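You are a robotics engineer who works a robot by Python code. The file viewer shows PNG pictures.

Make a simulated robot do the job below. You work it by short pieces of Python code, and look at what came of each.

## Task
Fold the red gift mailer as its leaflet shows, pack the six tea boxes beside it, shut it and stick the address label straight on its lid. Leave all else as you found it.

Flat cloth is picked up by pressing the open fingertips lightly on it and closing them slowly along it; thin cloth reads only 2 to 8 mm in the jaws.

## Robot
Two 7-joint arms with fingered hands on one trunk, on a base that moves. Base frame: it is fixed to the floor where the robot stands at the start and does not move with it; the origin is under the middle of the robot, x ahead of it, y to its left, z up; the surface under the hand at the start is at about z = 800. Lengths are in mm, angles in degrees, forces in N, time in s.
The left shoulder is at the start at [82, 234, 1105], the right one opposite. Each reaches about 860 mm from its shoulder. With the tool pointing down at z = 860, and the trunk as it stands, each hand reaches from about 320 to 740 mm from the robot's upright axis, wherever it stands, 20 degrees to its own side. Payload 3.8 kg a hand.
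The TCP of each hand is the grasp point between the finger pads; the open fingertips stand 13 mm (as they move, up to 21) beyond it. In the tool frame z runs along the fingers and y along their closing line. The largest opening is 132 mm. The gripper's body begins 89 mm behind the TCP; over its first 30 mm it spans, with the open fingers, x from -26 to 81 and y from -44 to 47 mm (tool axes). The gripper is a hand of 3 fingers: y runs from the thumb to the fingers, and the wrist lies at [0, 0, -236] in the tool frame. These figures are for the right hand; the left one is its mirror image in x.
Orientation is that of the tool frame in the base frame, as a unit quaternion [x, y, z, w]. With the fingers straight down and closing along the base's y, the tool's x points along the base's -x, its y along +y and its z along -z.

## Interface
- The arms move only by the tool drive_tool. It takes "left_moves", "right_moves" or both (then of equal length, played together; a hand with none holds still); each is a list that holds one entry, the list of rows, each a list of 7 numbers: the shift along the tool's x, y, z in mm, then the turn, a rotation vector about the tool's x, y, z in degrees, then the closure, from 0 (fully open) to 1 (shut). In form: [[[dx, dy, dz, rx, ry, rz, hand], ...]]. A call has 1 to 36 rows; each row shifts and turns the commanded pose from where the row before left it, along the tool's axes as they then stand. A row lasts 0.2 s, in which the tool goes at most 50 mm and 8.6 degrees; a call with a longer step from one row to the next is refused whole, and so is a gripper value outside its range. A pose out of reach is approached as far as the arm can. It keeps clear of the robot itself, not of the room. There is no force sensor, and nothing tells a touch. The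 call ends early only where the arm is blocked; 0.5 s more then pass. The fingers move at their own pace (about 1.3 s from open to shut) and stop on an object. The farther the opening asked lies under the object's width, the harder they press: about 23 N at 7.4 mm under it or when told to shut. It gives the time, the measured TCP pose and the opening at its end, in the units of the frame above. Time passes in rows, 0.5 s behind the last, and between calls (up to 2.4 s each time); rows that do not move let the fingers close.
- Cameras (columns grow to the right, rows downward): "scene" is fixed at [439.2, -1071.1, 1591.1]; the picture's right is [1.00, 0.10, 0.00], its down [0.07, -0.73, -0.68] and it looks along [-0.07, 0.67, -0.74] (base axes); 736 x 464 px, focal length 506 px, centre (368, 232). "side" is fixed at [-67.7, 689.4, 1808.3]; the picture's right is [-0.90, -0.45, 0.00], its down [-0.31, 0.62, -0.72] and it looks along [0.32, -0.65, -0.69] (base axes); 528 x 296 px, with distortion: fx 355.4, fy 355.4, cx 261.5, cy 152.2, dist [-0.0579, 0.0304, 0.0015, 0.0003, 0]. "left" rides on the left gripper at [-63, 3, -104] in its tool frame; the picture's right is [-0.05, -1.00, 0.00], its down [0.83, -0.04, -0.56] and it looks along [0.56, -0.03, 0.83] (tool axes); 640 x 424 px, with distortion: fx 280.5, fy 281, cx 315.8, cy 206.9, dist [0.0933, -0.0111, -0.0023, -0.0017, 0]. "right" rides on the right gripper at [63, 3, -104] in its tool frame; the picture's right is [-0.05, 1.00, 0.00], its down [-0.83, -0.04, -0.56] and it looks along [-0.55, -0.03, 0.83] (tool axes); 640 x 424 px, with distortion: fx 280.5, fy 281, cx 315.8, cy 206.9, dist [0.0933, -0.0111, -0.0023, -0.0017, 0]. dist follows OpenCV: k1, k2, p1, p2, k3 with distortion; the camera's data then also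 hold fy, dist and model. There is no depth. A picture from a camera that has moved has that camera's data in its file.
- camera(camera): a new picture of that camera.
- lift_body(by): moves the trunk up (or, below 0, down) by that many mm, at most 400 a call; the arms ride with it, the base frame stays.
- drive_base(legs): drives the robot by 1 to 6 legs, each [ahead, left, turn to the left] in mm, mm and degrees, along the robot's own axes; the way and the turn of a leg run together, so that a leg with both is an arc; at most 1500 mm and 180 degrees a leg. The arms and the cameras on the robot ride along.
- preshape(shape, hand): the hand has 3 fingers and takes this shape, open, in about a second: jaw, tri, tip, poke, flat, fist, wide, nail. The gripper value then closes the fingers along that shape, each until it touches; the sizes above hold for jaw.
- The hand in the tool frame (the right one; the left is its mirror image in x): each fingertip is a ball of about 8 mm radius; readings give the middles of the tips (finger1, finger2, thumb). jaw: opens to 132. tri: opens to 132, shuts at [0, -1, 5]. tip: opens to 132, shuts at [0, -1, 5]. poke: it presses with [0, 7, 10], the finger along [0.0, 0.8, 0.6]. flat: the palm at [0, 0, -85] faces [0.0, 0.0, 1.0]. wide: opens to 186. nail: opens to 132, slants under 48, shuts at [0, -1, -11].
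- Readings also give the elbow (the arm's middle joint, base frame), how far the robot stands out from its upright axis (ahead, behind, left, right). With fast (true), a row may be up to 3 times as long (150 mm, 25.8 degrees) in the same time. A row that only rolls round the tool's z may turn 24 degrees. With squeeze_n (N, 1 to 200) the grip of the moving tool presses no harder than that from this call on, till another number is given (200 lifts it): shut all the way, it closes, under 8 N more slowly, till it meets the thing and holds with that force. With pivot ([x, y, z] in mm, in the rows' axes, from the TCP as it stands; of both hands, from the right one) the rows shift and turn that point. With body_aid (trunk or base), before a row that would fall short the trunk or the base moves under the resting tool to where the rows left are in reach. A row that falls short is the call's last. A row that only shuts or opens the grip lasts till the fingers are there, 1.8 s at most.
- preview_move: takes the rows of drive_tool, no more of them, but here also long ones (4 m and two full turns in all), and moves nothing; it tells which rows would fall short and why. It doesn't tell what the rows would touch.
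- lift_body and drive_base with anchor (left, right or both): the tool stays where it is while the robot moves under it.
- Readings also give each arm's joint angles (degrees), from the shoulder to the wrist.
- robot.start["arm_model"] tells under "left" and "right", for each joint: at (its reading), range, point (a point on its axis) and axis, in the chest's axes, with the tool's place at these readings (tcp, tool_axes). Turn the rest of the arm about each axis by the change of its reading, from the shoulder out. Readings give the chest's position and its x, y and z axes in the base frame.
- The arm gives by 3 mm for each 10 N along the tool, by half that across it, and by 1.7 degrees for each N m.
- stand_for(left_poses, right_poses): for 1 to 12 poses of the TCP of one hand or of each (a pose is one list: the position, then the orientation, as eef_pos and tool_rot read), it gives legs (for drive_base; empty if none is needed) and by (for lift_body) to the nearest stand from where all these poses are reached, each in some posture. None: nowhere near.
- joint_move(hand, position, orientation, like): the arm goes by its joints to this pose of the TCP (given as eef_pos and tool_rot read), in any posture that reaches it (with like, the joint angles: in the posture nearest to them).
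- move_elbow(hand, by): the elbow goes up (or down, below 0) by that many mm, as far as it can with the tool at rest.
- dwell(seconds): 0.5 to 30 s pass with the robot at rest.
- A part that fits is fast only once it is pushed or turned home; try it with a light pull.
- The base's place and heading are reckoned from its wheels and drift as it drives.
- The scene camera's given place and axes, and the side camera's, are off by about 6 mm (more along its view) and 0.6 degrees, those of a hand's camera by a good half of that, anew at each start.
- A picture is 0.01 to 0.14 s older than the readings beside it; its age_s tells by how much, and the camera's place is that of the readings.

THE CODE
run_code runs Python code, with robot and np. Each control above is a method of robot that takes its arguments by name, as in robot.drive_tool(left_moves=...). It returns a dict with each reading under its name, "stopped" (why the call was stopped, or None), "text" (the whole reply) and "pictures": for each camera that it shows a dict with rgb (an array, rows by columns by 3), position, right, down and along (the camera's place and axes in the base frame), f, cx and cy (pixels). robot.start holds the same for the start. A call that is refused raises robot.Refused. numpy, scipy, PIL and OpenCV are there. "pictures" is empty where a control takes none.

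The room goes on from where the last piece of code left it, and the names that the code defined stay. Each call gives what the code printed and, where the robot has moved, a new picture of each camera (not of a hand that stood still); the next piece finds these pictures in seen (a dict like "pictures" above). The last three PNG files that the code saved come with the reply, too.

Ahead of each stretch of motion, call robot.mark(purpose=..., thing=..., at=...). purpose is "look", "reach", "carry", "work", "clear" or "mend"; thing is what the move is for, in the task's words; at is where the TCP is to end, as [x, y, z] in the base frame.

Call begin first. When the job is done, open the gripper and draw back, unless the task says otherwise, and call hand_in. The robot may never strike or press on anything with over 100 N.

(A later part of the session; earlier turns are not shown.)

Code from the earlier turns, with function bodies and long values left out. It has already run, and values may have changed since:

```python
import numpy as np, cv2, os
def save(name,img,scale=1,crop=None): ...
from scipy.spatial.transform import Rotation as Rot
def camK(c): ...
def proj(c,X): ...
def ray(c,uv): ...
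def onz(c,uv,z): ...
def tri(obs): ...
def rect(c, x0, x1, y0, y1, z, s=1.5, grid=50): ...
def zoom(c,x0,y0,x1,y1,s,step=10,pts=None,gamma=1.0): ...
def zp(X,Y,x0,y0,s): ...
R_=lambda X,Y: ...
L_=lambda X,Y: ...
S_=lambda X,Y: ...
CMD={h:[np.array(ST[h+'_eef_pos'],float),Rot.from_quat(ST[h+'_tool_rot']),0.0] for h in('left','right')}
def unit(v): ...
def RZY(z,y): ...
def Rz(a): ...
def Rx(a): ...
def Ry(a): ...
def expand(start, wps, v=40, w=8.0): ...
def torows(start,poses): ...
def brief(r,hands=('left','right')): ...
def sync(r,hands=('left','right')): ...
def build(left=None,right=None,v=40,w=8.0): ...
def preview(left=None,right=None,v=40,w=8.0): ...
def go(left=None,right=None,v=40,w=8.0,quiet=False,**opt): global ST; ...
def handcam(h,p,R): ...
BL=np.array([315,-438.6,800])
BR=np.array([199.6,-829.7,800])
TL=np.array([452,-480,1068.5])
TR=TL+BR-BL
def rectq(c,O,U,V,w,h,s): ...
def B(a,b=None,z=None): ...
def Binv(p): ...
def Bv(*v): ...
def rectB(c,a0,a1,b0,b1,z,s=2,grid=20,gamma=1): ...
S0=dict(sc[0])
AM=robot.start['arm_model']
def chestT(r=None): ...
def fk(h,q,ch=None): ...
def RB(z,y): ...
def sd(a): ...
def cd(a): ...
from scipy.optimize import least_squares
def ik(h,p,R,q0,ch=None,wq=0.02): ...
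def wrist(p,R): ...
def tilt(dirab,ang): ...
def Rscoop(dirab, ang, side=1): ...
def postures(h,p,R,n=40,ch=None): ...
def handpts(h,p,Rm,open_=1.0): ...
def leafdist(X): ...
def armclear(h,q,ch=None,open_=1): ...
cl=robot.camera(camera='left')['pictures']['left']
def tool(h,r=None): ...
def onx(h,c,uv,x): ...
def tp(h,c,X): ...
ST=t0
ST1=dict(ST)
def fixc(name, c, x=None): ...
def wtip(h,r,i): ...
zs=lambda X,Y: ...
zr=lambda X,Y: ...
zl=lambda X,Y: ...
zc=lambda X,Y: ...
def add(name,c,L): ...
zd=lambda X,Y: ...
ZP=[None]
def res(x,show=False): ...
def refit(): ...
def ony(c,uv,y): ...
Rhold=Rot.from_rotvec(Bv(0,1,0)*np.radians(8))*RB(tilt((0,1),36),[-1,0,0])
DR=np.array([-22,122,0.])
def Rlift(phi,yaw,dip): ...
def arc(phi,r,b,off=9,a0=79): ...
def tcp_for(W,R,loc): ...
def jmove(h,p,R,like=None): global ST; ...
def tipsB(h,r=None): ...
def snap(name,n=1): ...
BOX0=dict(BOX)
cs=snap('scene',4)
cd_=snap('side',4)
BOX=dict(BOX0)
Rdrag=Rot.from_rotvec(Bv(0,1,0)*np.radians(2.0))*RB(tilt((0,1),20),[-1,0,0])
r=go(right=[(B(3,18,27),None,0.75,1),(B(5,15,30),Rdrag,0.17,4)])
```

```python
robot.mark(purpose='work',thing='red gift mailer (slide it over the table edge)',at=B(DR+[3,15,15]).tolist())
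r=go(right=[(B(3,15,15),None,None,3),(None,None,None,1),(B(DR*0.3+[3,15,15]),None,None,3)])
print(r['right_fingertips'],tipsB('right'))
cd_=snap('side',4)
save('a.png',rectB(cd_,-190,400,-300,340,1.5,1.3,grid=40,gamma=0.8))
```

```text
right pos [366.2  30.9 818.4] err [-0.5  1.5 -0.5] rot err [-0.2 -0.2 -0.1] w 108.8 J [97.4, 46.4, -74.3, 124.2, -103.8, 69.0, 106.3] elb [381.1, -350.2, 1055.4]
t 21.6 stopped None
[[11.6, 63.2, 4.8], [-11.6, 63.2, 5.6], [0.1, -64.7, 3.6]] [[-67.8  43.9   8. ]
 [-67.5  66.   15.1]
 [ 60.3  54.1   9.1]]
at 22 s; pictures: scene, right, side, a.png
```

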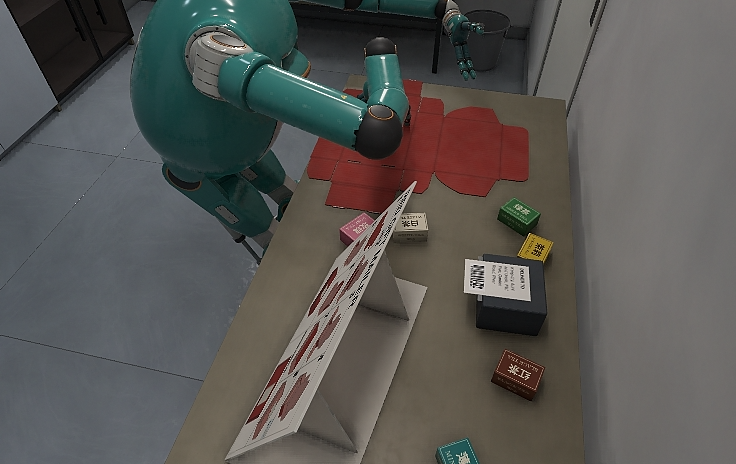

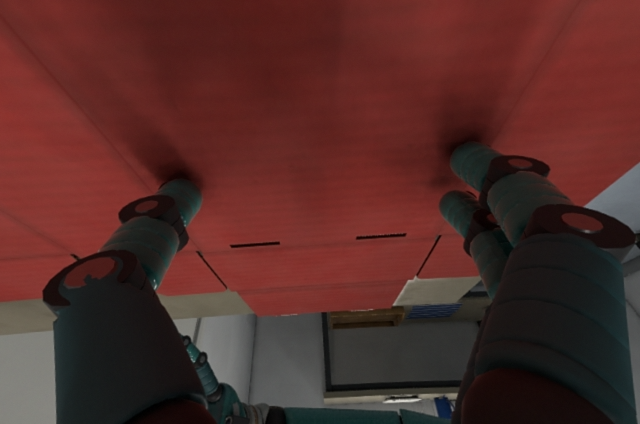

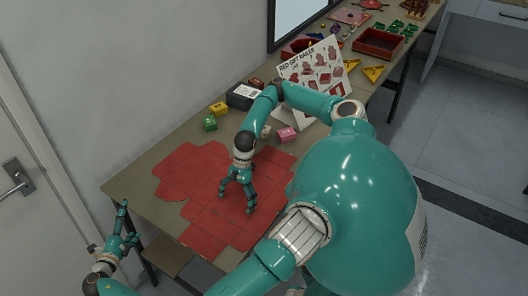

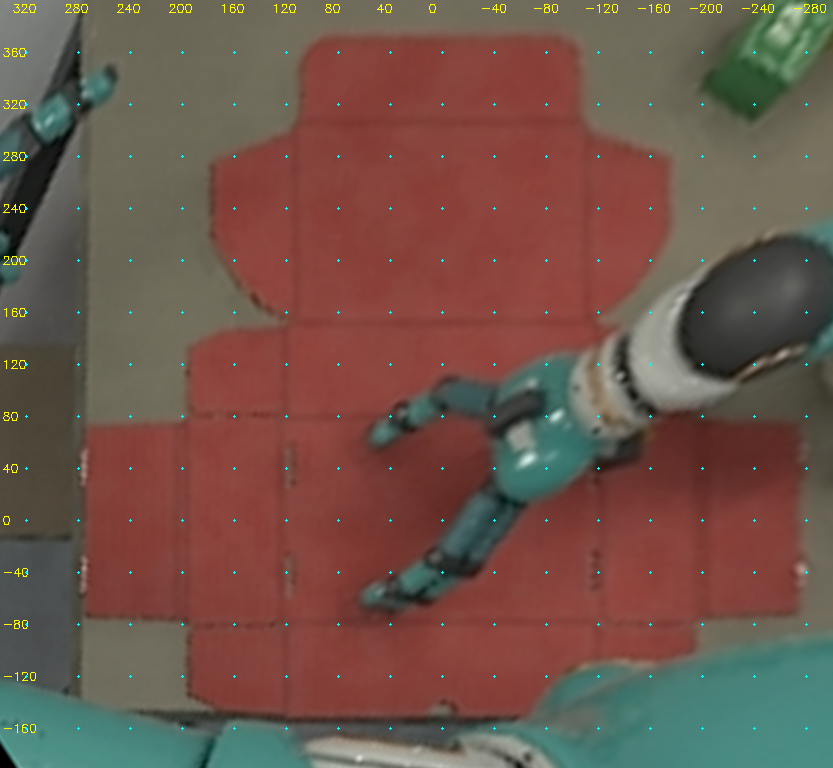

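```python
r=go(right=[(B(DR*0.3+[6,15,10.5]),None,None,2)])
print(r['right_fingertips'],tipsB('right'),r['chest position'])
```

```text
right pos [368.4  30.  817.8] err [-1.3  1.   3.4] rot err [ 0.1 -0.4  0.1] w 109.9 J [97.1, 46.6, -74.3, 123.9, -104.1, 68.5, 105.6] elb [377.6, -353.0, 1052.7]
t 22.4 stopped None
[[12.6, 64.9, 4.9], [-11.6, 63.2, 5.6], [0.1, -62.7, 3.4]] [[-67.1  42.1   6.8]
 [-65.3  65.1  14.4]
 [ 60.6  53.6   8.9]] [34.2, 0.9, 1096.4]
at 22 s; pictures: scene, side
```

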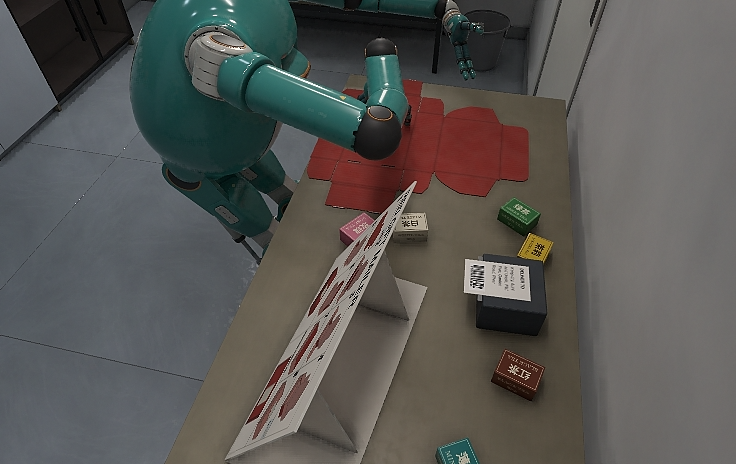

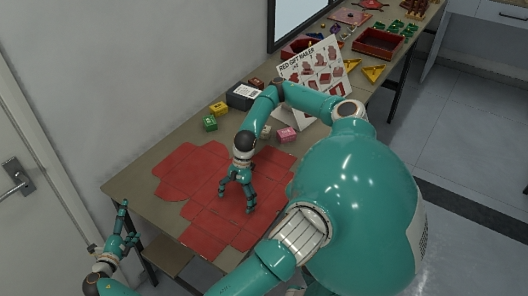

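```python
def redmask(im):
    im=im.astype(float); return (im[...,0]>1.55*im[...,1])&(im[...,0]>1.5*im[...,2])&(im[...,0]>50)
def lid_centre(c):
    m=redmask(rectB(c,200,430,-190,330,0,1,grid=2000)); rr,cc=np.nonzero(m); return np.array([430-rr.mean(),330-cc.mean()])
c0_=lid_centre(snap('scene'))
p0=Binv(CMD['right'][0])
robot.mark(purpose='work',thing='red gift mailer (slide it over the table edge)',at=B(p0+DR).tolist())
r=go(right=[(B(p0+DR*0.3),None,None,3)])
d=lid_centre(snap('scene'))-c0_; print('moved',d)
if d[1]>20:
    r=go(right=[(B(p0+DR*0.93),None,None,4),(B(p0+DR),None,None,1)])
    BOX['o']=B(DR)
print(tipsB('right'))
cs=snap('scene',4); cd_=snap('side',4)
save('a.png',np.hstack([rectB(cs,-190,400,-300,300,0,1.3,grid=40,gamma=0.8),rectB(cd_,-190,400,-300,300,0,1.3,grid=40,gamma=0.8)]))
```

```text
right pos [367.4  65.5 818.8] err [ 0.2 -0.6  4.4] rot err [-0.  -0.1  0. ] w 110.6 J [98.7, 39.8, -74.3, 119.1, -104.2, 70.0, 107.5] elb [390.9, -314.1, 1047.8]
t 23.5 stopped None
moved [0.03191484 0.01441309]
[[-70.5  78.    8.3]
 [-70.1 100.4  15.7]
 [ 59.4  88.7  10. ]]
at 23 s; pictures: scene, right, side, a.png
```

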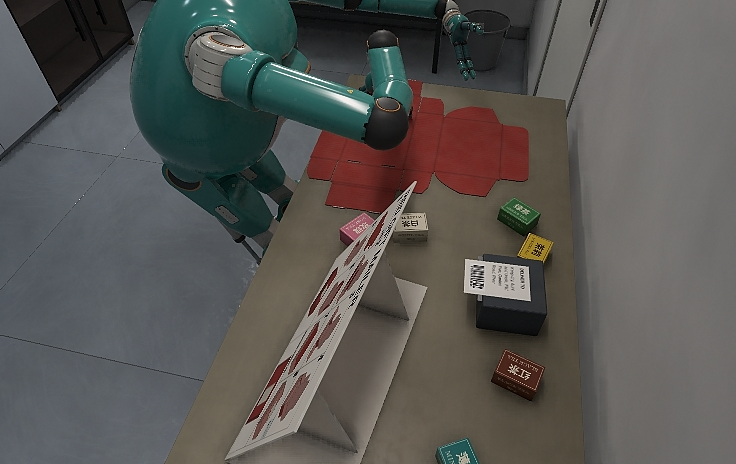

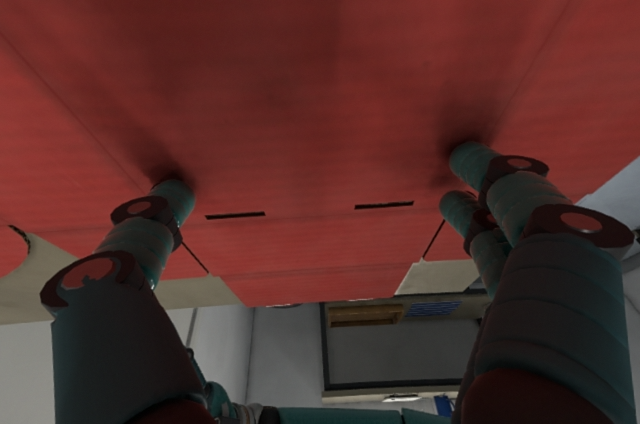

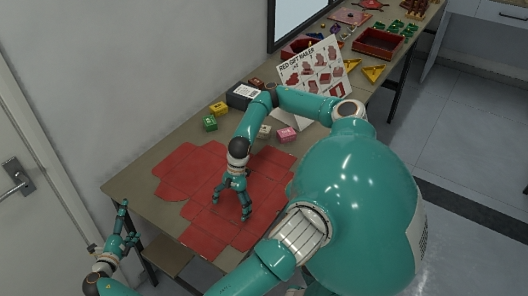

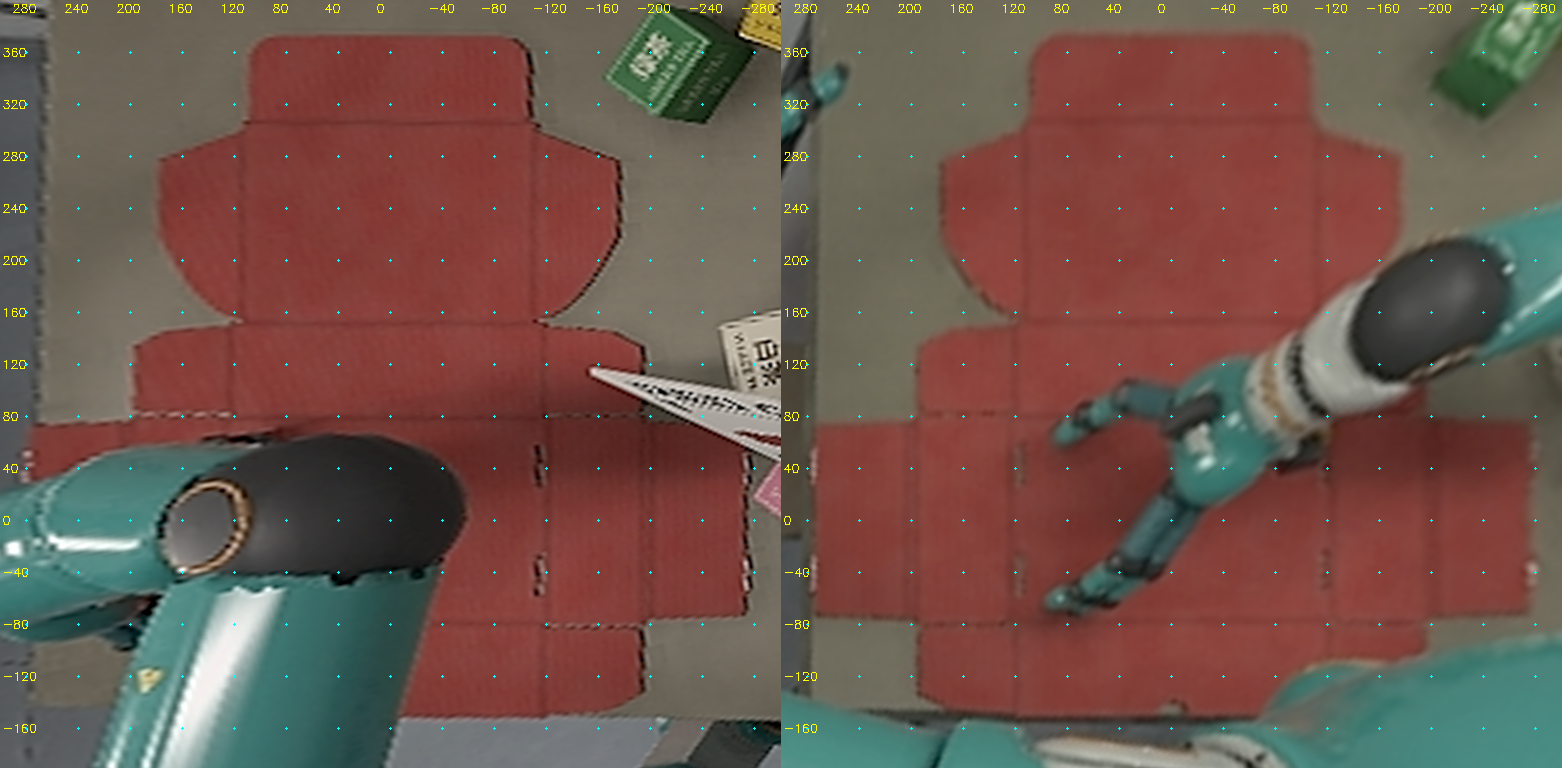

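```python
print('lid shift since start',lid_centre(cs)-lid_centre(fixc('scene',S0)))
ZP[0]=804.0; x=refit(); BOX['o']=x[:3]-[0,0,1.7]; BOX['yaw']=x[3]; BOX0=dict(BOX)
cl2=snap('left',3)
print(ST['left_fingertips'],tp('left',cl2,np.array(ST['left_fingertips'])).round(1))
for n,uv,x_ in[('open f1 dip',(96.5,149),-21.5),('f1 pip',(60.5,200),-23),('th dip',(496.5,194.5),-10),('th pip',(510,247),-11.5)]:
    print(n,onx('left',cl2,uv,x_).round(1))
t0=ST;ST=ST1;clf=fixc('left',cl)
for n,uv,x_ in[('f1 dip',(169.5,156.5),-21.5),('f1 pip',(45,204.5),-23),('f2 dip',(182.5,212),2.7),('th dip',(435,193.5),-10),('th pip',(517,253),-11.5),('nail f2 tip',(255,204),8),('nail th tip',(357.5,189),-4.5),('nail th corner',(364,182.5),-4.5)]:
    print(n,onx('left',clf,uv,x_).round(1))
ST=t0
cr2=snap('right',3)
save('a.png',np.hstack([zoom(cl2,0,100,200,260,4,gamma=0.7),zoom(cr2,80,140,280,300,4,gamma=0.6)]))
```

```text
lid shift since start [-0.00349648  0.04124568]
[364.452 -22.034 804.147  -6.348   1.004   1.004] 31.821096881177215
scene [-0.89  1.03 -9.3  -0.33 -0.13  0.3 ]
left [ 0.63  3.41 -3.08 -0.18  0.57  0.25]
right [-1.25 -1.81 -4.2  -0.11 -0.17 -0.08]
side [-2.59  0.35  1.82  0.06 -0.05 -0.31]
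[[-11.8, 73.6, 5.2], [11.8, 73.6, 5.3], [-0.1, -75.0, 3.8]] [[127.6 143.9]
 [145.5 193.7]
 [474.7 186.3]]
open f1 dip [-21.5  65.3 -22.5]
f1 pip [-23.   54.1 -52.8]
th dip [-10.  -67.6 -20. ]
th pip [-11.5 -54.1 -50.2]
f1 dip [-21.5  44.8 -20.9]
f1 pip [-23.   57.3 -52.5]
f2 dip [  2.7  46.9 -18. ]
th dip [-10.  -48.4 -17.3]
th pip [-11.5 -57.9 -50.2]
nail f2 tip [ 8.  22.6 -2.5]
nail th tip [ -4.5 -21.5  -6.6]
nail th corner [ -4.5 -25.1  -0.7]
at 23 s; pictures: a.png
```

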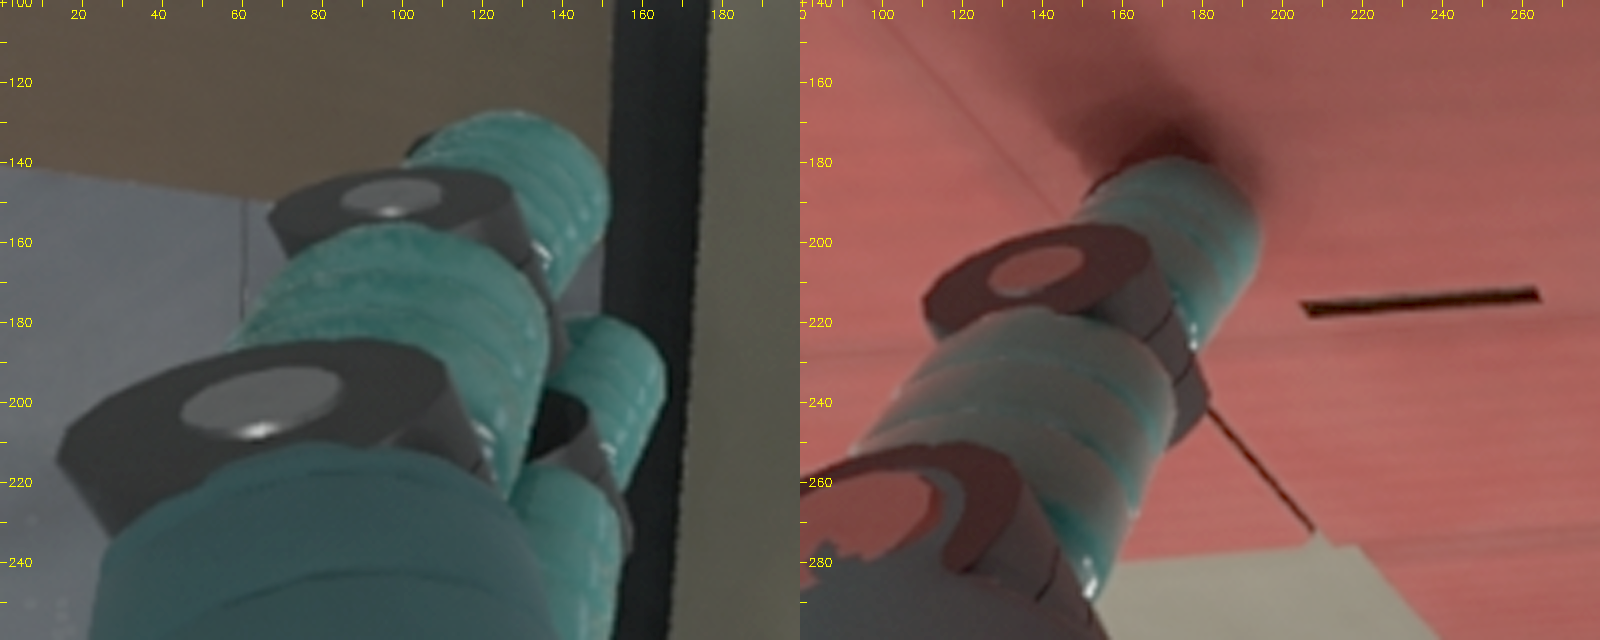

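```python
TH=1.7
def hinge(p,ax,ang):
    R=Rot.from_rotvec(unit(ax)*np.radians(ang)).as_matrix(); T=np.eye(4);T[:3,:3]=R;T[:3,3]=np.array(p)-R@np.array(p,float);return T
ANG={k:0. for k in'front back lid tuck eFL eFR eBL eBR sL sR pL pR iL iR dL dR'.split()}
def panels(A=None):
    A={**ANG,**(A or {})}; h=TH/2; out={}
    def put(n,T,pts): out[n]=(np.c_[np.array(pts,float),np.full(len(pts),h),np.ones(len(pts))]@T.T)[:,:3]
    put('base',np.eye(4),[(-79,-122.5),(79,-122.5),(79,122.5),(-79,122.5)])
    Tf=hinge([-79,0,h],[0,1,0],A['front']); put('front',Tf,[(-79,-119.5),(-151.5,-119.5),(-151.5,-11),(-141,0),(-151.5,11),(-151.5,119.5),(-79,119.5)])
    Tb=hinge([79,0,h],[0,-1,0],A['back']); put('back',Tb,[(79,-119.5),(151.5,-119.5),(151.5,119.5),(79,119.5)])
    Tl=Tb@hinge([151.5,0,h],[0,-1,0],A['lid']); put('lid',Tl,[(151.5,-112),(307,-112),(307,112),(151.5,112)])
    put('tuck',Tl@hinge([307,0,h],[0,-1,0],A['tuck']),[(307,-107),(355,-107),(368,-101),(373,-88),(373,88),(368,101),(355,107),(307,107)])
    for s,n in((1,'L'),(-1,'R')):
        H=lambda b,k:hinge([0,s*b,h],[s,0,0],A[k+n]); M=lambda L:[(a,s*b) for a,b in L]
        put('eF'+n,Tf@H(119.5,'eF'),M([(-82,119.5),(-82,194),(-134,194),(-146,171),(-149,119.5)]))
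        put('eB'+n,Tb@H(119.5,'eB'),M([(82,119.5),(82,194),(134,194),(146,171),(149,119.5)]))
        put('d'+n,Tl@H(112,'d'),M([(155,112),(158,124),(166,138),(181,153),(200,166),(220,177),(277,177),(300,112)]))
        Ts=H(122.5,'s'); put('s'+n,Ts,M([(-79,122.5),(-79,195),(79,195),(79,122.5)]))
        Tp=Ts@H(195,'p'); put('p'+n,Tp,M([(-76,195),(-76,203),(76,203),(76,195)]))
        put('i'+n,Tp@H(203,'i'),M([(-76,203),(-72,272),(72,272),(76,203)]))
    return out
def view(c,ctr=None,rad=230,size=760,A=None,only=None,gamma=0.75,wire=True,up=True,extra=None):
    # a crop of the picture round a point of the box frame, with the model drawn in
    ctr=B([0,0,60] if ctr is None else ctr); u=proj(c,ctr); K,d,R,p=camK(c)
    rp=min(330,c['f']*rad/max(30,(ctr-p)@R[2])); s=size/(2*rp)
    ang=0
    if up:
        v=proj(c,ctr+[0,0,5])-u; ang=np.degrees(np.arctan2(v[0],-v[1])); ang=90*round(ang/90)
    M=cv2.getRotationMatrix2D((float(u[0]),float(u[1])),ang,s); M[:,2]+=size/2-u
    im=cv2.warpAffine(np.ascontiguousarray(c['rgb']),M,(size,size),flags=cv2.INTER_CUBIC)
    im=np.ascontiguousarray((255*(im/255.)**gamma).astype(np.uint8))
    def draw(pts,col):
        pts=np.vstack([np.linspace(pts[i],pts[(i+1)%len(pts)],6) for i in range(len(pts))])
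        uv=proj(c,B(pts))
        for i in range(len(uv)-1):
            if uv[i,0]>-5e3 and uv[i+1,0]>-5e3:
                q=(uv[i:i+2]@M[:,:2].T+M[:,2])*8
                cv2.line(im,tuple(int(t) for t in q[0]),tuple(int(t) for t in q[1]),col,1,cv2.LINE_AA,3)
    if wire:
        for n,pts in panels(A).items():
            if only is None or n in only: draw(pts,(0,255,0))
    for pts in (extra or []): draw(np.array(pts,float),(0,200,255))
    view.M=M
    return im
def unview(M,X,Y): return np.linalg.solve(M[:,:2],np.array([X,Y])-M[:,2])
crA=snap('right',3)
robot.mark(purpose='reach',thing='red gift mailer (front wall)',at=B(-170,60,0).tolist())
r=robot.drive_base(legs=[[-140,0,0]],anchor='right'); ST=r
print(r['robot x, y, heading'],r['chest position']); brief(r)
crB=snap('right',3)
save('a.png',np.hstack([rectB(crA,-110,110,60,200,TH,3.5,gamma=0.6),rectB(crB,-110,110,60,200,TH,3.5,gamma=0.6)]))
```

```text
[-136.4, 3.1, 0.3] [-101.1, 0.1, 1093.9]
left pos [469.6 286.2 872.9] err [-138.6    0.9    0.5] rot err [ 0.1 -0.2  0.2] w 131.9 J [48.8, 60.6, -17.5, 66.8, -34.9, 65.8, -91.0] elb [87.1, 486.1, 941.7]
right pos [370.2  67.3 819.5] err [3.  1.2 5.1] rot err [-0.1 -0.2  0.1] w 107.4 J [100.9, 36.7, -71.6, 89.8, -93.0, 69.1, 79.9] elb [262.7, -289.2, 1050.8]
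t 27.5 stopped None
at 28 s; pictures: scene, right, left, side, a.png
```

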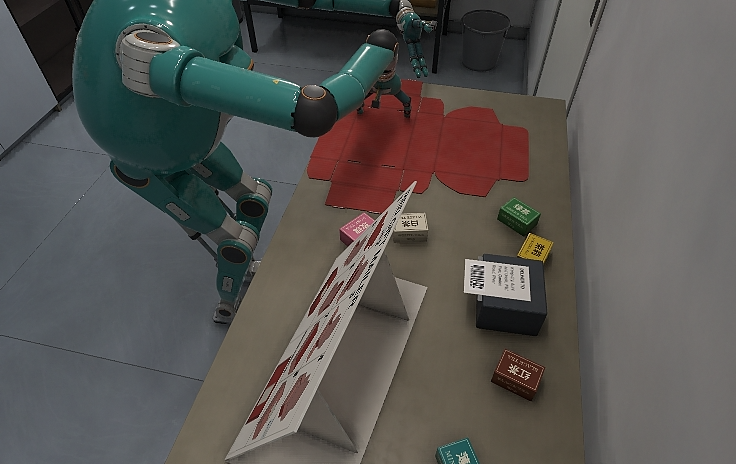

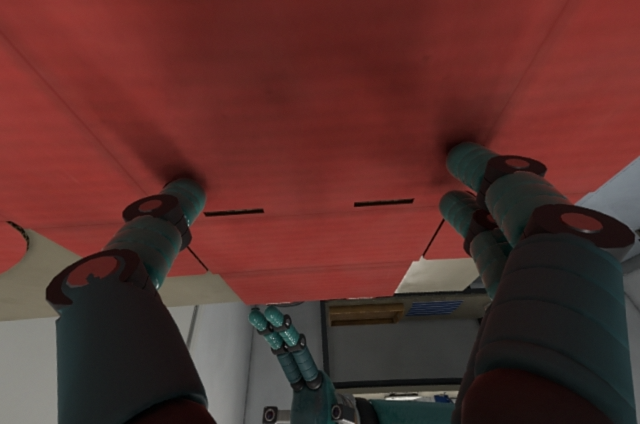

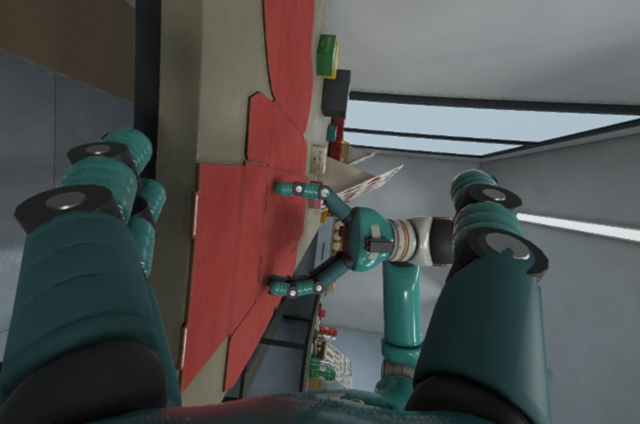

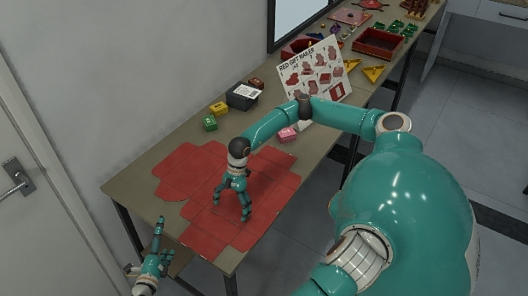

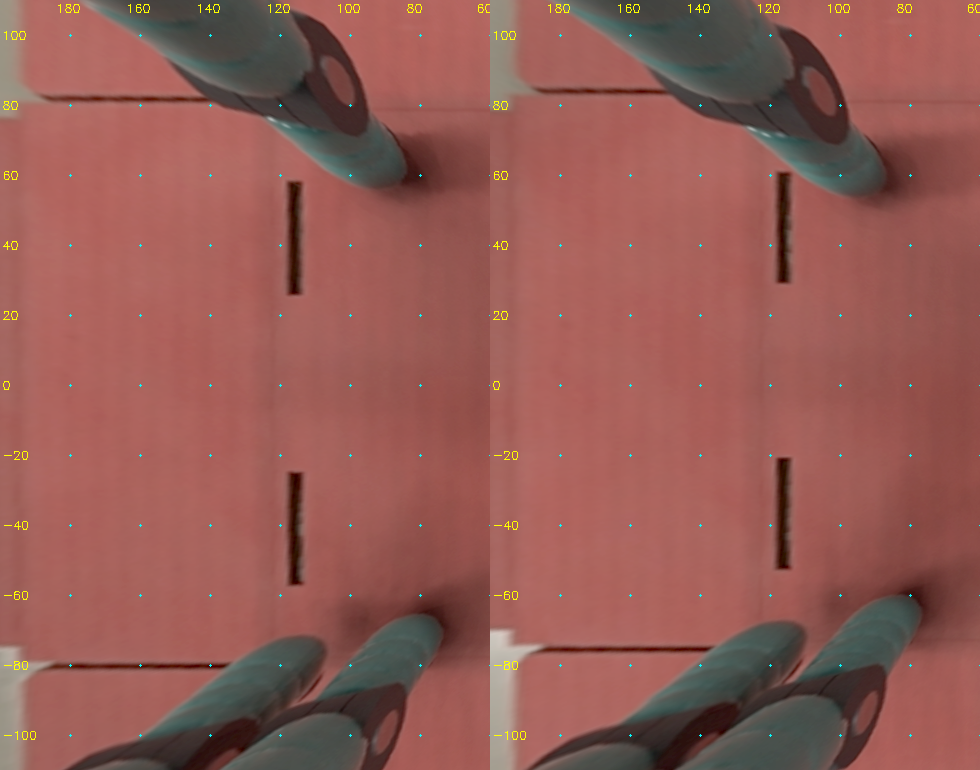

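```python
OFF=np.array([3.2,-0.3,0]); BOX['o']=BOX0['o']+OFF
def snap(name,n=1):
    cs=[robot.camera(camera=name)['pictures'][name] for i in range(n)]
    c=fixc(name,cs[-1]); c['rgb']=np.mean([x['rgb'] for x in cs],0).astype(np.uint8)
    if name in('scene','side'): c['position']=c['position']+OFF
    return c
sync(ST,['left'])
def check(h,wps,v=40,every=2,q=None,leaf=False):
    # follow the path with my own arm model; prints joints, elbow and worst margins
    q=np.array(ST[h+'_joint angles'] if q is None else q,float); rng=np.array(AM[h]['range'])
    ps=expand(CMD[h],wps,v)
    for i,(p,R,c) in enumerate(ps):
        if i%every and i!=len(ps)-1: continue
        q,e=ik(h,p,R,q); f=fk(h,q)
        print(i,q.round().astype(int),'err',round(e,1),'elb',f[2][3].round().astype(int),'wr',f[2][5].round().astype(int),({k:round(x) for k,x in armclear(h,q).items()} if leaf else ''))
    return q
def Rpush(az,dip,roll=0):
    # open hand, fingers low, pointing az degrees from -b toward +a
    d=np.array([sd(az)*cd(dip),-cd(az)*cd(dip),-sd(dip)])
    return RB(d,[0,0,-1])*Rz(roll)
F1=np.array([-11.8,73.6,5.2])
Rf=Rpush(38,22)
def at(a,b,z,R,loc,c=0,n=None): return (tcp_for(B(a,b,z),R,loc),R,c,n)
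def farc(th,r,b,off=8.8): return (-79-r*cd(th)-off*sd(th),b,0.85+r*sd(th)-off*cd(th))
lw=[at(30,325,40,Rpush(30,12),F1),at(-150,160,40,Rf,F1),at(-185,70,10,Rf,F1),at(-168,60,-12,Rf,F1)]
lw2=[at(*farc(t,62,60),Rf,F1) for t in(20,45,70,95,120)]
q=check('left',lw+lw2)
```

```text
0 [ 43  66 -15  78 -34  60 -87] err 0.0 elb [ 60 510 957] wr [358 499 935] 
2 [ 32  75 -10  97 -34  47 -80] err 0.0 elb [ 13 540 989] wr [303 470 970] 
4 [ 21  82  -8 116 -35  31 -75] err 0.0 elb [ -20  555 1022] wr [243 419 981] 
6 [ 14  91  -9 133 -36  12 -71] err 0.0 elb [ -28  562 1074] wr [183 367 991] 
8 [ 11  71   0 144 -98  29 -15] err 12.2 elb [-62 546 971] wr [138 324 995] 
10 [  14   32    0  144 -109   60  -27] err 33.4 elb [-93 408 806] wr [131 278 955] 
12 [  10   -3    0  144 -127   82  -43] err 20.2 elb [-136  225  766] wr [114 225 930] 
14 [  27    6    0  144 -128   86  -24] err 17.7 elb [-34 262 763] wr [155 220 990] 
16 [  37    6    0  142 -133   90  -18] err 0.0 elb [ 22 252 774] wr [ 179  207 1025] 
17 [  39    6    1  137 -133   88  -20] err 0.0 elb [ 36 251 778] wr [ 206  204 1020]
at 28 s; pictures: none, as the robot has not moved
```

```python
Rf=Rpush(24,4)
lw=[at(30,325,35,Rpush(26,6),F1),at(-150,170,35,Rf,F1),at(-182,85,8,Rf,F1),at(-170,65,-12,Rf,F1)]
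lw2=[at(*farc(t,62,60),Rf,F1) for t in(20,45,70,95,120)]
q=check('left',lw+lw2)
rw=[(B(-2,85,28),None,0.3,1),(B(35,20,30),Rhold,0.77,6)]
q=check('right',rw,leaf=True)
```

```text
0 [ 44  64 -15  73 -33  65 -90] err 0.0 elb [ 65 502 947] wr [363 508 921] 
2 [ 32  68  -8  90 -29  59 -88] err 0.0 elb [ 16 525 954] wr [313 491 935] 
4 [ 18  68  -2 108 -30  49 -88] err 0.0 elb [-36 536 954] wr [249 448 932] 
6 [  7  68   1 123 -32  40 -89] err 0.0 elb [-80 540 956] wr [186 406 929] 
8 [  4  67  -5 133 -37  30 -89] err 0.0 elb [-95 538 951] wr [141 357 919] 
10 [ 10  66 -21 139 -46  18 -88] err 0.0 elb [-76 532 938] wr [113 303 901] 
12 [ 27  67 -33 136 -48  11 -81] err 0.0 elb [ -9 524 937] wr [152 274 907] 
14 [ 38  73 -35 136 -45   8 -74] err 0.0 elb [ 33 528 972] wr [184 270 949] 
16 [ 47  69 -38 127 -44  12 -72] err 0.0 elb [ 67 510 965] wr [236 265 952] 
0 [102  38 -71  89 -91  70  79] err 0.0 elb [ 261 -296 1058] wr [ 374  -19 1052] {'upper': 175, 'fore': 182, 'palm': 406, 'hand': 397}
2 [ 97  42 -68  90 -88  67  73] err 0.0 elb [ 251 -328 1047] wr [ 388  -63 1044] {'upper': 154, 'fore': 161, 'palm': 361, 'hand': 365}
4 [ 93  47 -64  90 -84  65  67] err 0.0 elb [ 239 -356 1035] wr [ 402 -105 1034] {'upper': 142, 'fore': 149, 'palm': 317, 'hand': 336}
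6 [ 89  50 -60  88 -78  63  59] err 0.0 elb [ 226 -378 1022] wr [ 416 -147 1022] {'upper': 136, 'fore': 139, 'palm': 274, 'hand': 308}
at 28 s; pictures: none, as the robot has not moved
```

```python
robot.mark(purpose='reach',thing='red gift mailer (front wall)',at=lw[-1][0].tolist())
lw=[at(30,325,35,Rpush(26,6),F1),at(-150,170,35,Rf,F1),at(-182,85,8,Rf,F1),at(-171,62,-10,Rf,F1,0,2)]
r=go(left=lw,right=rw)
print(tipsB('left'),tipsB('right'))
c=snap('left',3); cl3=c
te=[[(-150+0.018*b,b,0) for b in(-200,200)]]
save('a.png',np.hstack([view(c,[-150,50,0],90,760,extra=te),view(snap('side',4),[-60,60,0],230,760,extra=te)]))
```

```text
left pos [194.1  53.8 869. ] err [ 0.8 -0.9  2.8] rot err [-0.1  0.   0.1] w 131.9 J [17.8, 64.4, -30.5, 136.8, -49.0, 13.1, -87.8] elb [-46.2, 523.6, 923.7]
right pos [407.9  -5.1 837.4] err [3.3 1.2 5. ] rot err [-0.1 -0.4  0.3] w 30.0 J [89.3, 49.4, -60.1, 87.9, -78.3, 63.4, 59.0] elb [229.5, -374.2, 1024.8]
t 30.6 stopped None
[[-170.1   61.1   -7.2]
 [-191.6   51.3   -7.2]
 [-177.1   48.5  141.1]] [[14.  14.1 27.3]
 [15.6 34.7 40. ]
 [61.2 24.5 27.9]]
at 31 s; pictures: scene, right, left, side, a.png
```

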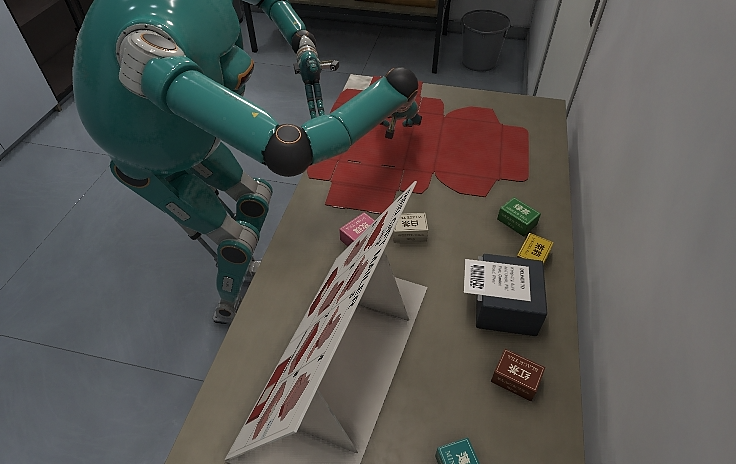

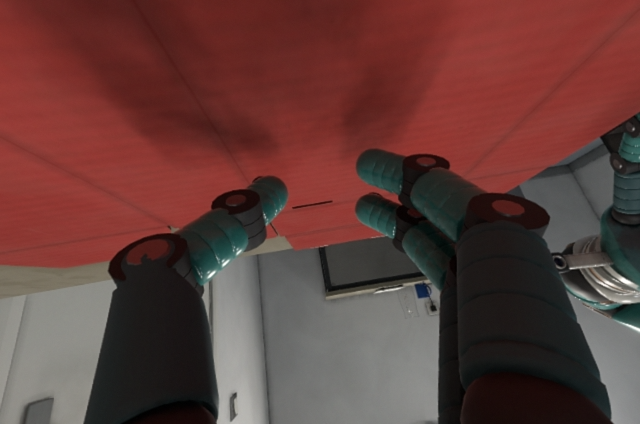

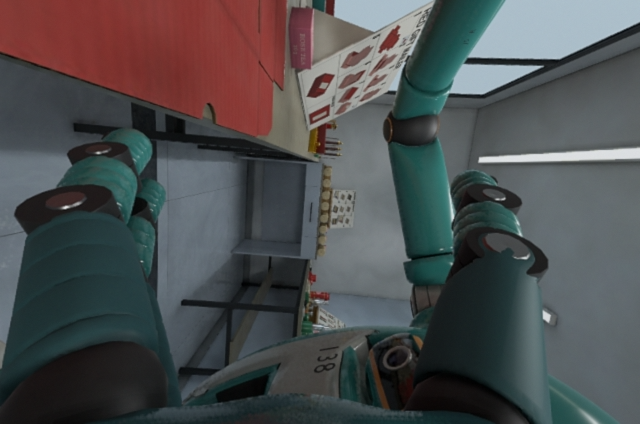

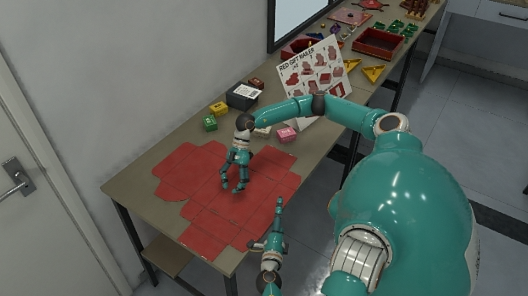

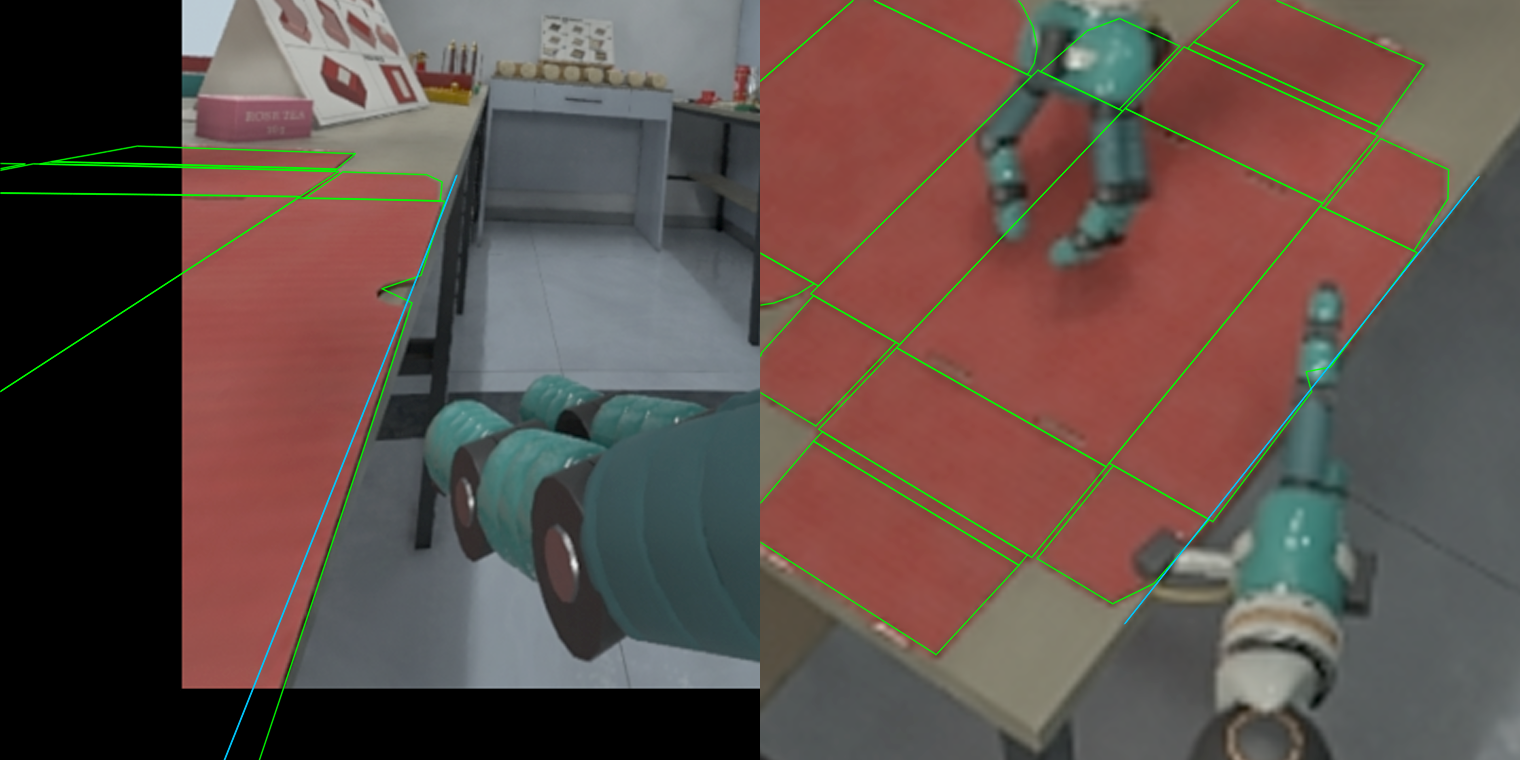

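```python
sync(ST)
robot.mark(purpose='work',thing='red gift mailer (fold the front wall up)',at=at(*farc(95,60,60),Rf,F1)[0].tolist())
pr=B(35,20,0); pr[2]=818.2
lw=[at(-160,60,-11,Rf,F1,0,2),at(-156,60,-10,Rf,F1,0,2),at(-156,60,0,Rf,F1,0,2),at(-154,60,5.5,Rf,F1,0,1),at(-150,60,9.5,Rf,F1,0,1)]+[at(*farc(t,64 if t<40 else 61,60),Rf,F1,0,1) for t in(20,30,42,55,68,80,90,95)]
r=go(left=lw,right=[(pr,Rhold,0.77,3)])
print(tipsB('left'),tipsB('right'))
A={'front':95}
save('a.png',np.hstack([view(snap('scene',4),[-60,0,30],200,760,A),view(snap('side',4),[-60,20,30],200,760,A)]))
```

```text
left pos [279.1  44.5 936.4] err [-2.   1.6 -2.2] rot err [0.2 0.6 0. ] w 131.9 J [42.9, 71.9, -36.9, 132.1, -44.3, 9.6, -71.9] elb [49.6, 522.7, 976.3]
right pos [406.3  -6.5 821.4] err [ 1.7 -0.2  3.2] rot err [ 0.3 -0.  -0.5] w 31.2 J [87.6, 49.1, -60.5, 87.7, -78.8, 62.0, 58.5] elb [224.6, -377.5, 1014.1]
t 34.3 stopped None
[[ -84.6   61.1   61.6]
 [-106.9   51.8   60.3]
 [ -89.4   47.7  208. ]] [[ 6.7 14.1 10.9]
 [14.4 33.3 24.2]
 [59.7 22.6 11.7]]
at 34 s; pictures: scene, right, left, side, a.png
```

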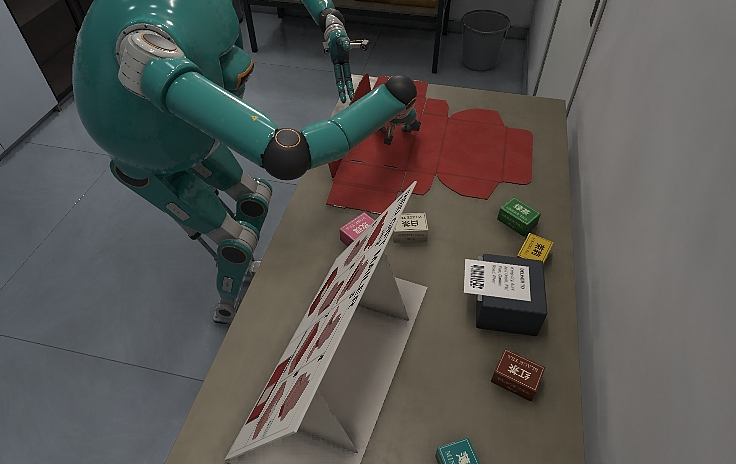

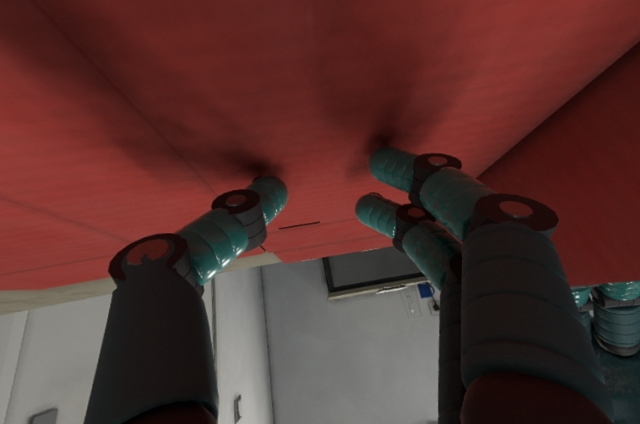

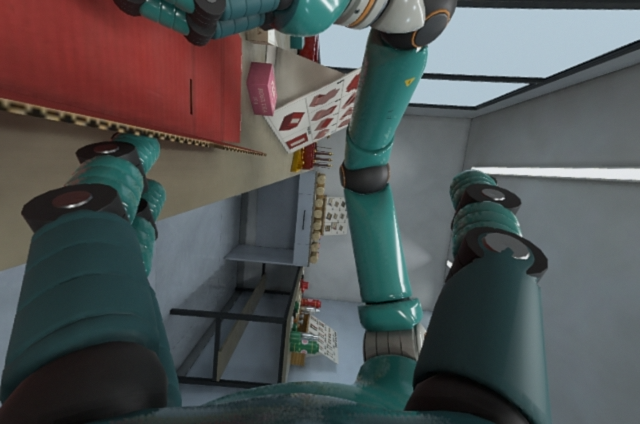

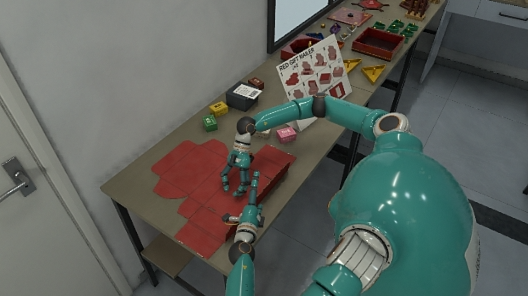

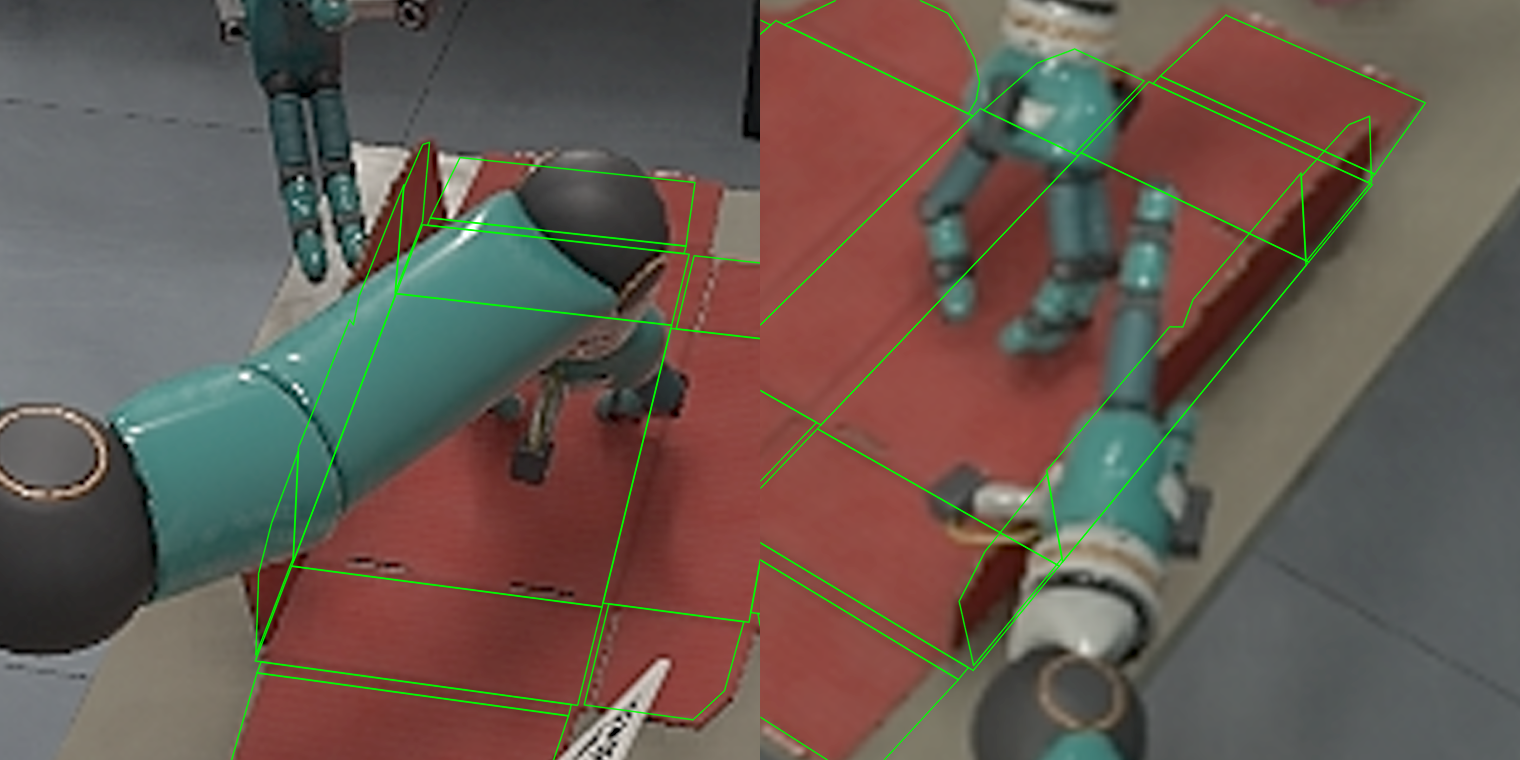

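```python
from scipy import ndimage as ndi
def capsules(r=None):
    r=r or ST; L=[]; ch=chestT(r)
    for h in('left','right'):
        _,_,pts,_=fk(h,r[h+'_joint angles'],ch); t,R=tool(h,r); sx=1 if h=='right' else -1; W=lambda v:R.apply(v)+t
        L+=[(pts[1],pts[3],72,h+'arm'),(pts[3],pts[5],60,h+'arm'),(pts[5],W([0,0,-115]),50,h),(W([30*sx,0,-110]),W([68*sx,0,-108]),22,h)]
        for i,tip in enumerate(r[h+'_fingertips']):
            s=1 if i<2 else -1; pip=[tip[0],s*(33+0.37*abs(tip[1])),-47]
            L+=[(W([tip[0],s*28,-90]),W(pip),17,h),(W(pip),W(tip),15,h)]
    L.append((ch[0]+ch[1]@[0,0,-30],ch[0]+ch[1]@[10,0,-170],215,'trunk'))
    return L
def occl(name,c,r=None):
    im=c['rgb'].astype(float); m=((im[...,1]>im[...,0]+10)&(im[...,1]>1.15*im[...,0])).astype(np.uint8)
    m=cv2.morphologyEx(m,cv2.MORPH_OPEN,np.ones((2,2),np.uint8))
    if name in('left','right'):
        dark=((im.max(2)<75)&~redmask(im)&(im[...,0]<1.35*im[...,1])).astype(np.uint8); m|=cv2.morphologyEx(dark,cv2.MORPH_OPEN,np.ones((7,7),np.uint8))
        m=cv2.dilate(m,np.ones((13,13),np.uint8))
    else: m=cv2.dilate(m,np.ones((5,5),np.uint8))
    K,d,R,p=camK(c)
    for a,b,rad,who in capsules(r):
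        if who==name or who==name+'arm': continue
        for X in np.linspace(a,b,14):
            z=(X-p)@R[2]; u=proj(c,X)
            if z>rad and u[0]>-5e3: cv2.circle(m,(int(u[0]),int(u[1])),int(c['f']*rad/z*np.linalg.norm(X-p)/z)+1,1,-1)
    if name in('scene','side'):
        cv2.fillConvexPoly(m,cv2.convexHull(proj(c,np.array([TL+[0,8,8],TR,BR,BL])+OFF).astype(np.int32)),1)
    m[:2]=1;m[-2:]=1;m[:,:2]=1;m[:,-2:]=1
    return m>0
def redsd(c,U=3):
    im=cv2.resize(c['rgb'].astype(np.float32),None,fx=U,fy=U,interpolation=cv2.INTER_CUBIC)
    q=(im[...,0]-im[...,1])/(im[...,0]+im[...,1]+8); m=(q>0.17)&(im[...,2]<im[...,1]+0.25*(im[...,0]-im[...,1])+6)
    m=ndi.binary_opening(ndi.binary_closing(m,iterations=U),iterations=2)
    return (ndi.distance_transform_edt(~m)-ndi.distance_transform_edt(m))/U
def edgepts(A,step=7):
    out=[]
    for n,p in panels(A).items():
        for i in range(len(p)):
            a,b=p[i],p[(i+1)%len(p)]; k=max(1,int(round(np.linalg.norm(b-a)/step+0.01234))); out.append(a+(b-a)*((np.arange(k)+.5)/k)[:,None])
    return np.vstack(out)
def fit(cams,free=(),pose=True,iters=3,apply=True,tie=None,first=5):
    D={n:(redsd(c),occl(n,c)) for n,c in cams.items()}
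    x=np.r_[BOX['o'][:2],BOX['yaw'],[ANG[k] for k in free]]; x0=x.copy(); z=BOX['o'][2]
    def W(x,pts): return np.r_[x[:2],z]+Rz(x[2]).apply(pts)
    for it in range(iters):
        A=dict(zip(free,x[3:])); E=W(x,edgepts(A)); sel={}
        for n,c in cams.items():
            H,Wd=c['rgb'].shape[:2]; m=np.zeros((H*3,Wd*3),np.uint8)
            for p in panels(A).values():
                pp=np.vstack([np.linspace(p[i],p[(i+1)%len(p)],8) for i in range(len(p))]); uv=proj(c,W(x,pp)); uv=uv[uv[:,0]>-5e3]
                if len(uv)>2: cv2.fillPoly(m,[((uv+.5)*3).astype(np.int32)],1)
            k=7 if n in('scene','side') else 21
            m=cv2.morphologyEx(m,cv2.MORPH_CLOSE,np.ones((k,k),np.uint8)); dt=cv2.distanceTransform(m,cv2.DIST_L2,3)
            uv=proj(c,E); ok=(uv[:,0]>0)&(uv[:,0]<Wd-1)&(uv[:,1]>0)&(uv[:,1]<H-1); u=np.clip(uv,0,[Wd-1,H-1])
            ok&=dt[((u[:,1]+.5)*3).astype(int),((u[:,0]+.5)*3).astype(int)]<2.6; ok&=~D[n][1][u[:,1].round().astype(int),u[:,0].round().astype(int)]; sel[n]=ok
        def f(x):
            E=W(x,edgepts(dict(zip(free,x[3:])))); o=[]
            for n,c in cams.items():
                uv=proj(c,E[sel[n]]); dist=np.linalg.norm(E[sel[n]]-c['position'],axis=1)/c['f']
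                o.append(ndi.map_coordinates(D[n][0],[(uv[:,1]+.5)*3-.5,(uv[:,0]+.5)*3-.5],order=1,mode='nearest')*np.minimum(dist,2)-0.3)
            o.append((x-x0)*np.r_[[0.02 if pose else 30]*3,[0.02]*len(free)])
            return np.concatenate(o)
        s=least_squares(f,x,loss='cauchy',f_scale=first if it==0 else 1.5,diff_step=None,x_scale=np.r_[1,1,.3,[1]*len(free)],max_nfev=30); x=s.x
    sig=np.sqrt(np.diag(np.linalg.pinv(s.jac.T@s.jac)))*2
    print('pose',x[:3].round(1),'shift',(x-x0)[:3].round(1),{k:(round(v,1),round(e,1)) for k,v,e in zip(free,x[3:],sig[3:])},'n',{n:int(v.sum()) for n,v in sel.items()},'med',np.median(np.abs(s.fun)).round(2))
    if apply:
        BOX['o']=np.r_[x[:2],z]; BOX['yaw']=x[2]; ANG.update(dict(zip(free,x[3:])))
    return x
def look(names=('scene','side')): return {n:snap(n,4 if n in('scene','side') else 2) for n in names}
def show(C,ctr=None,rad=220,size=700,name='a.png',**k): save(name,np.hstack([view(c,ctr,rad,size,**k) for c in C.values()]))
C=look(('scene','side','left')); ANG['front']=82
fit(C,['front']);
print(tipsB('left'))
show({k:C[k] for k in('side','left')},[-60,0,30])
```

```text
pose [376.8 -22.3  -8.3] shift [ 9.2 -0.  -2. ] {'front': (np.float64(484.6), np.float64(2.1))} n {'scene': 194, 'side': 240, 'left': 89} med 1.48
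[[ -95.8   56.8   61.6]
 [-117.8   46.7   60.3]
 [-100.1   43.3  208. ]]
at 34 s; pictures: a.png
```

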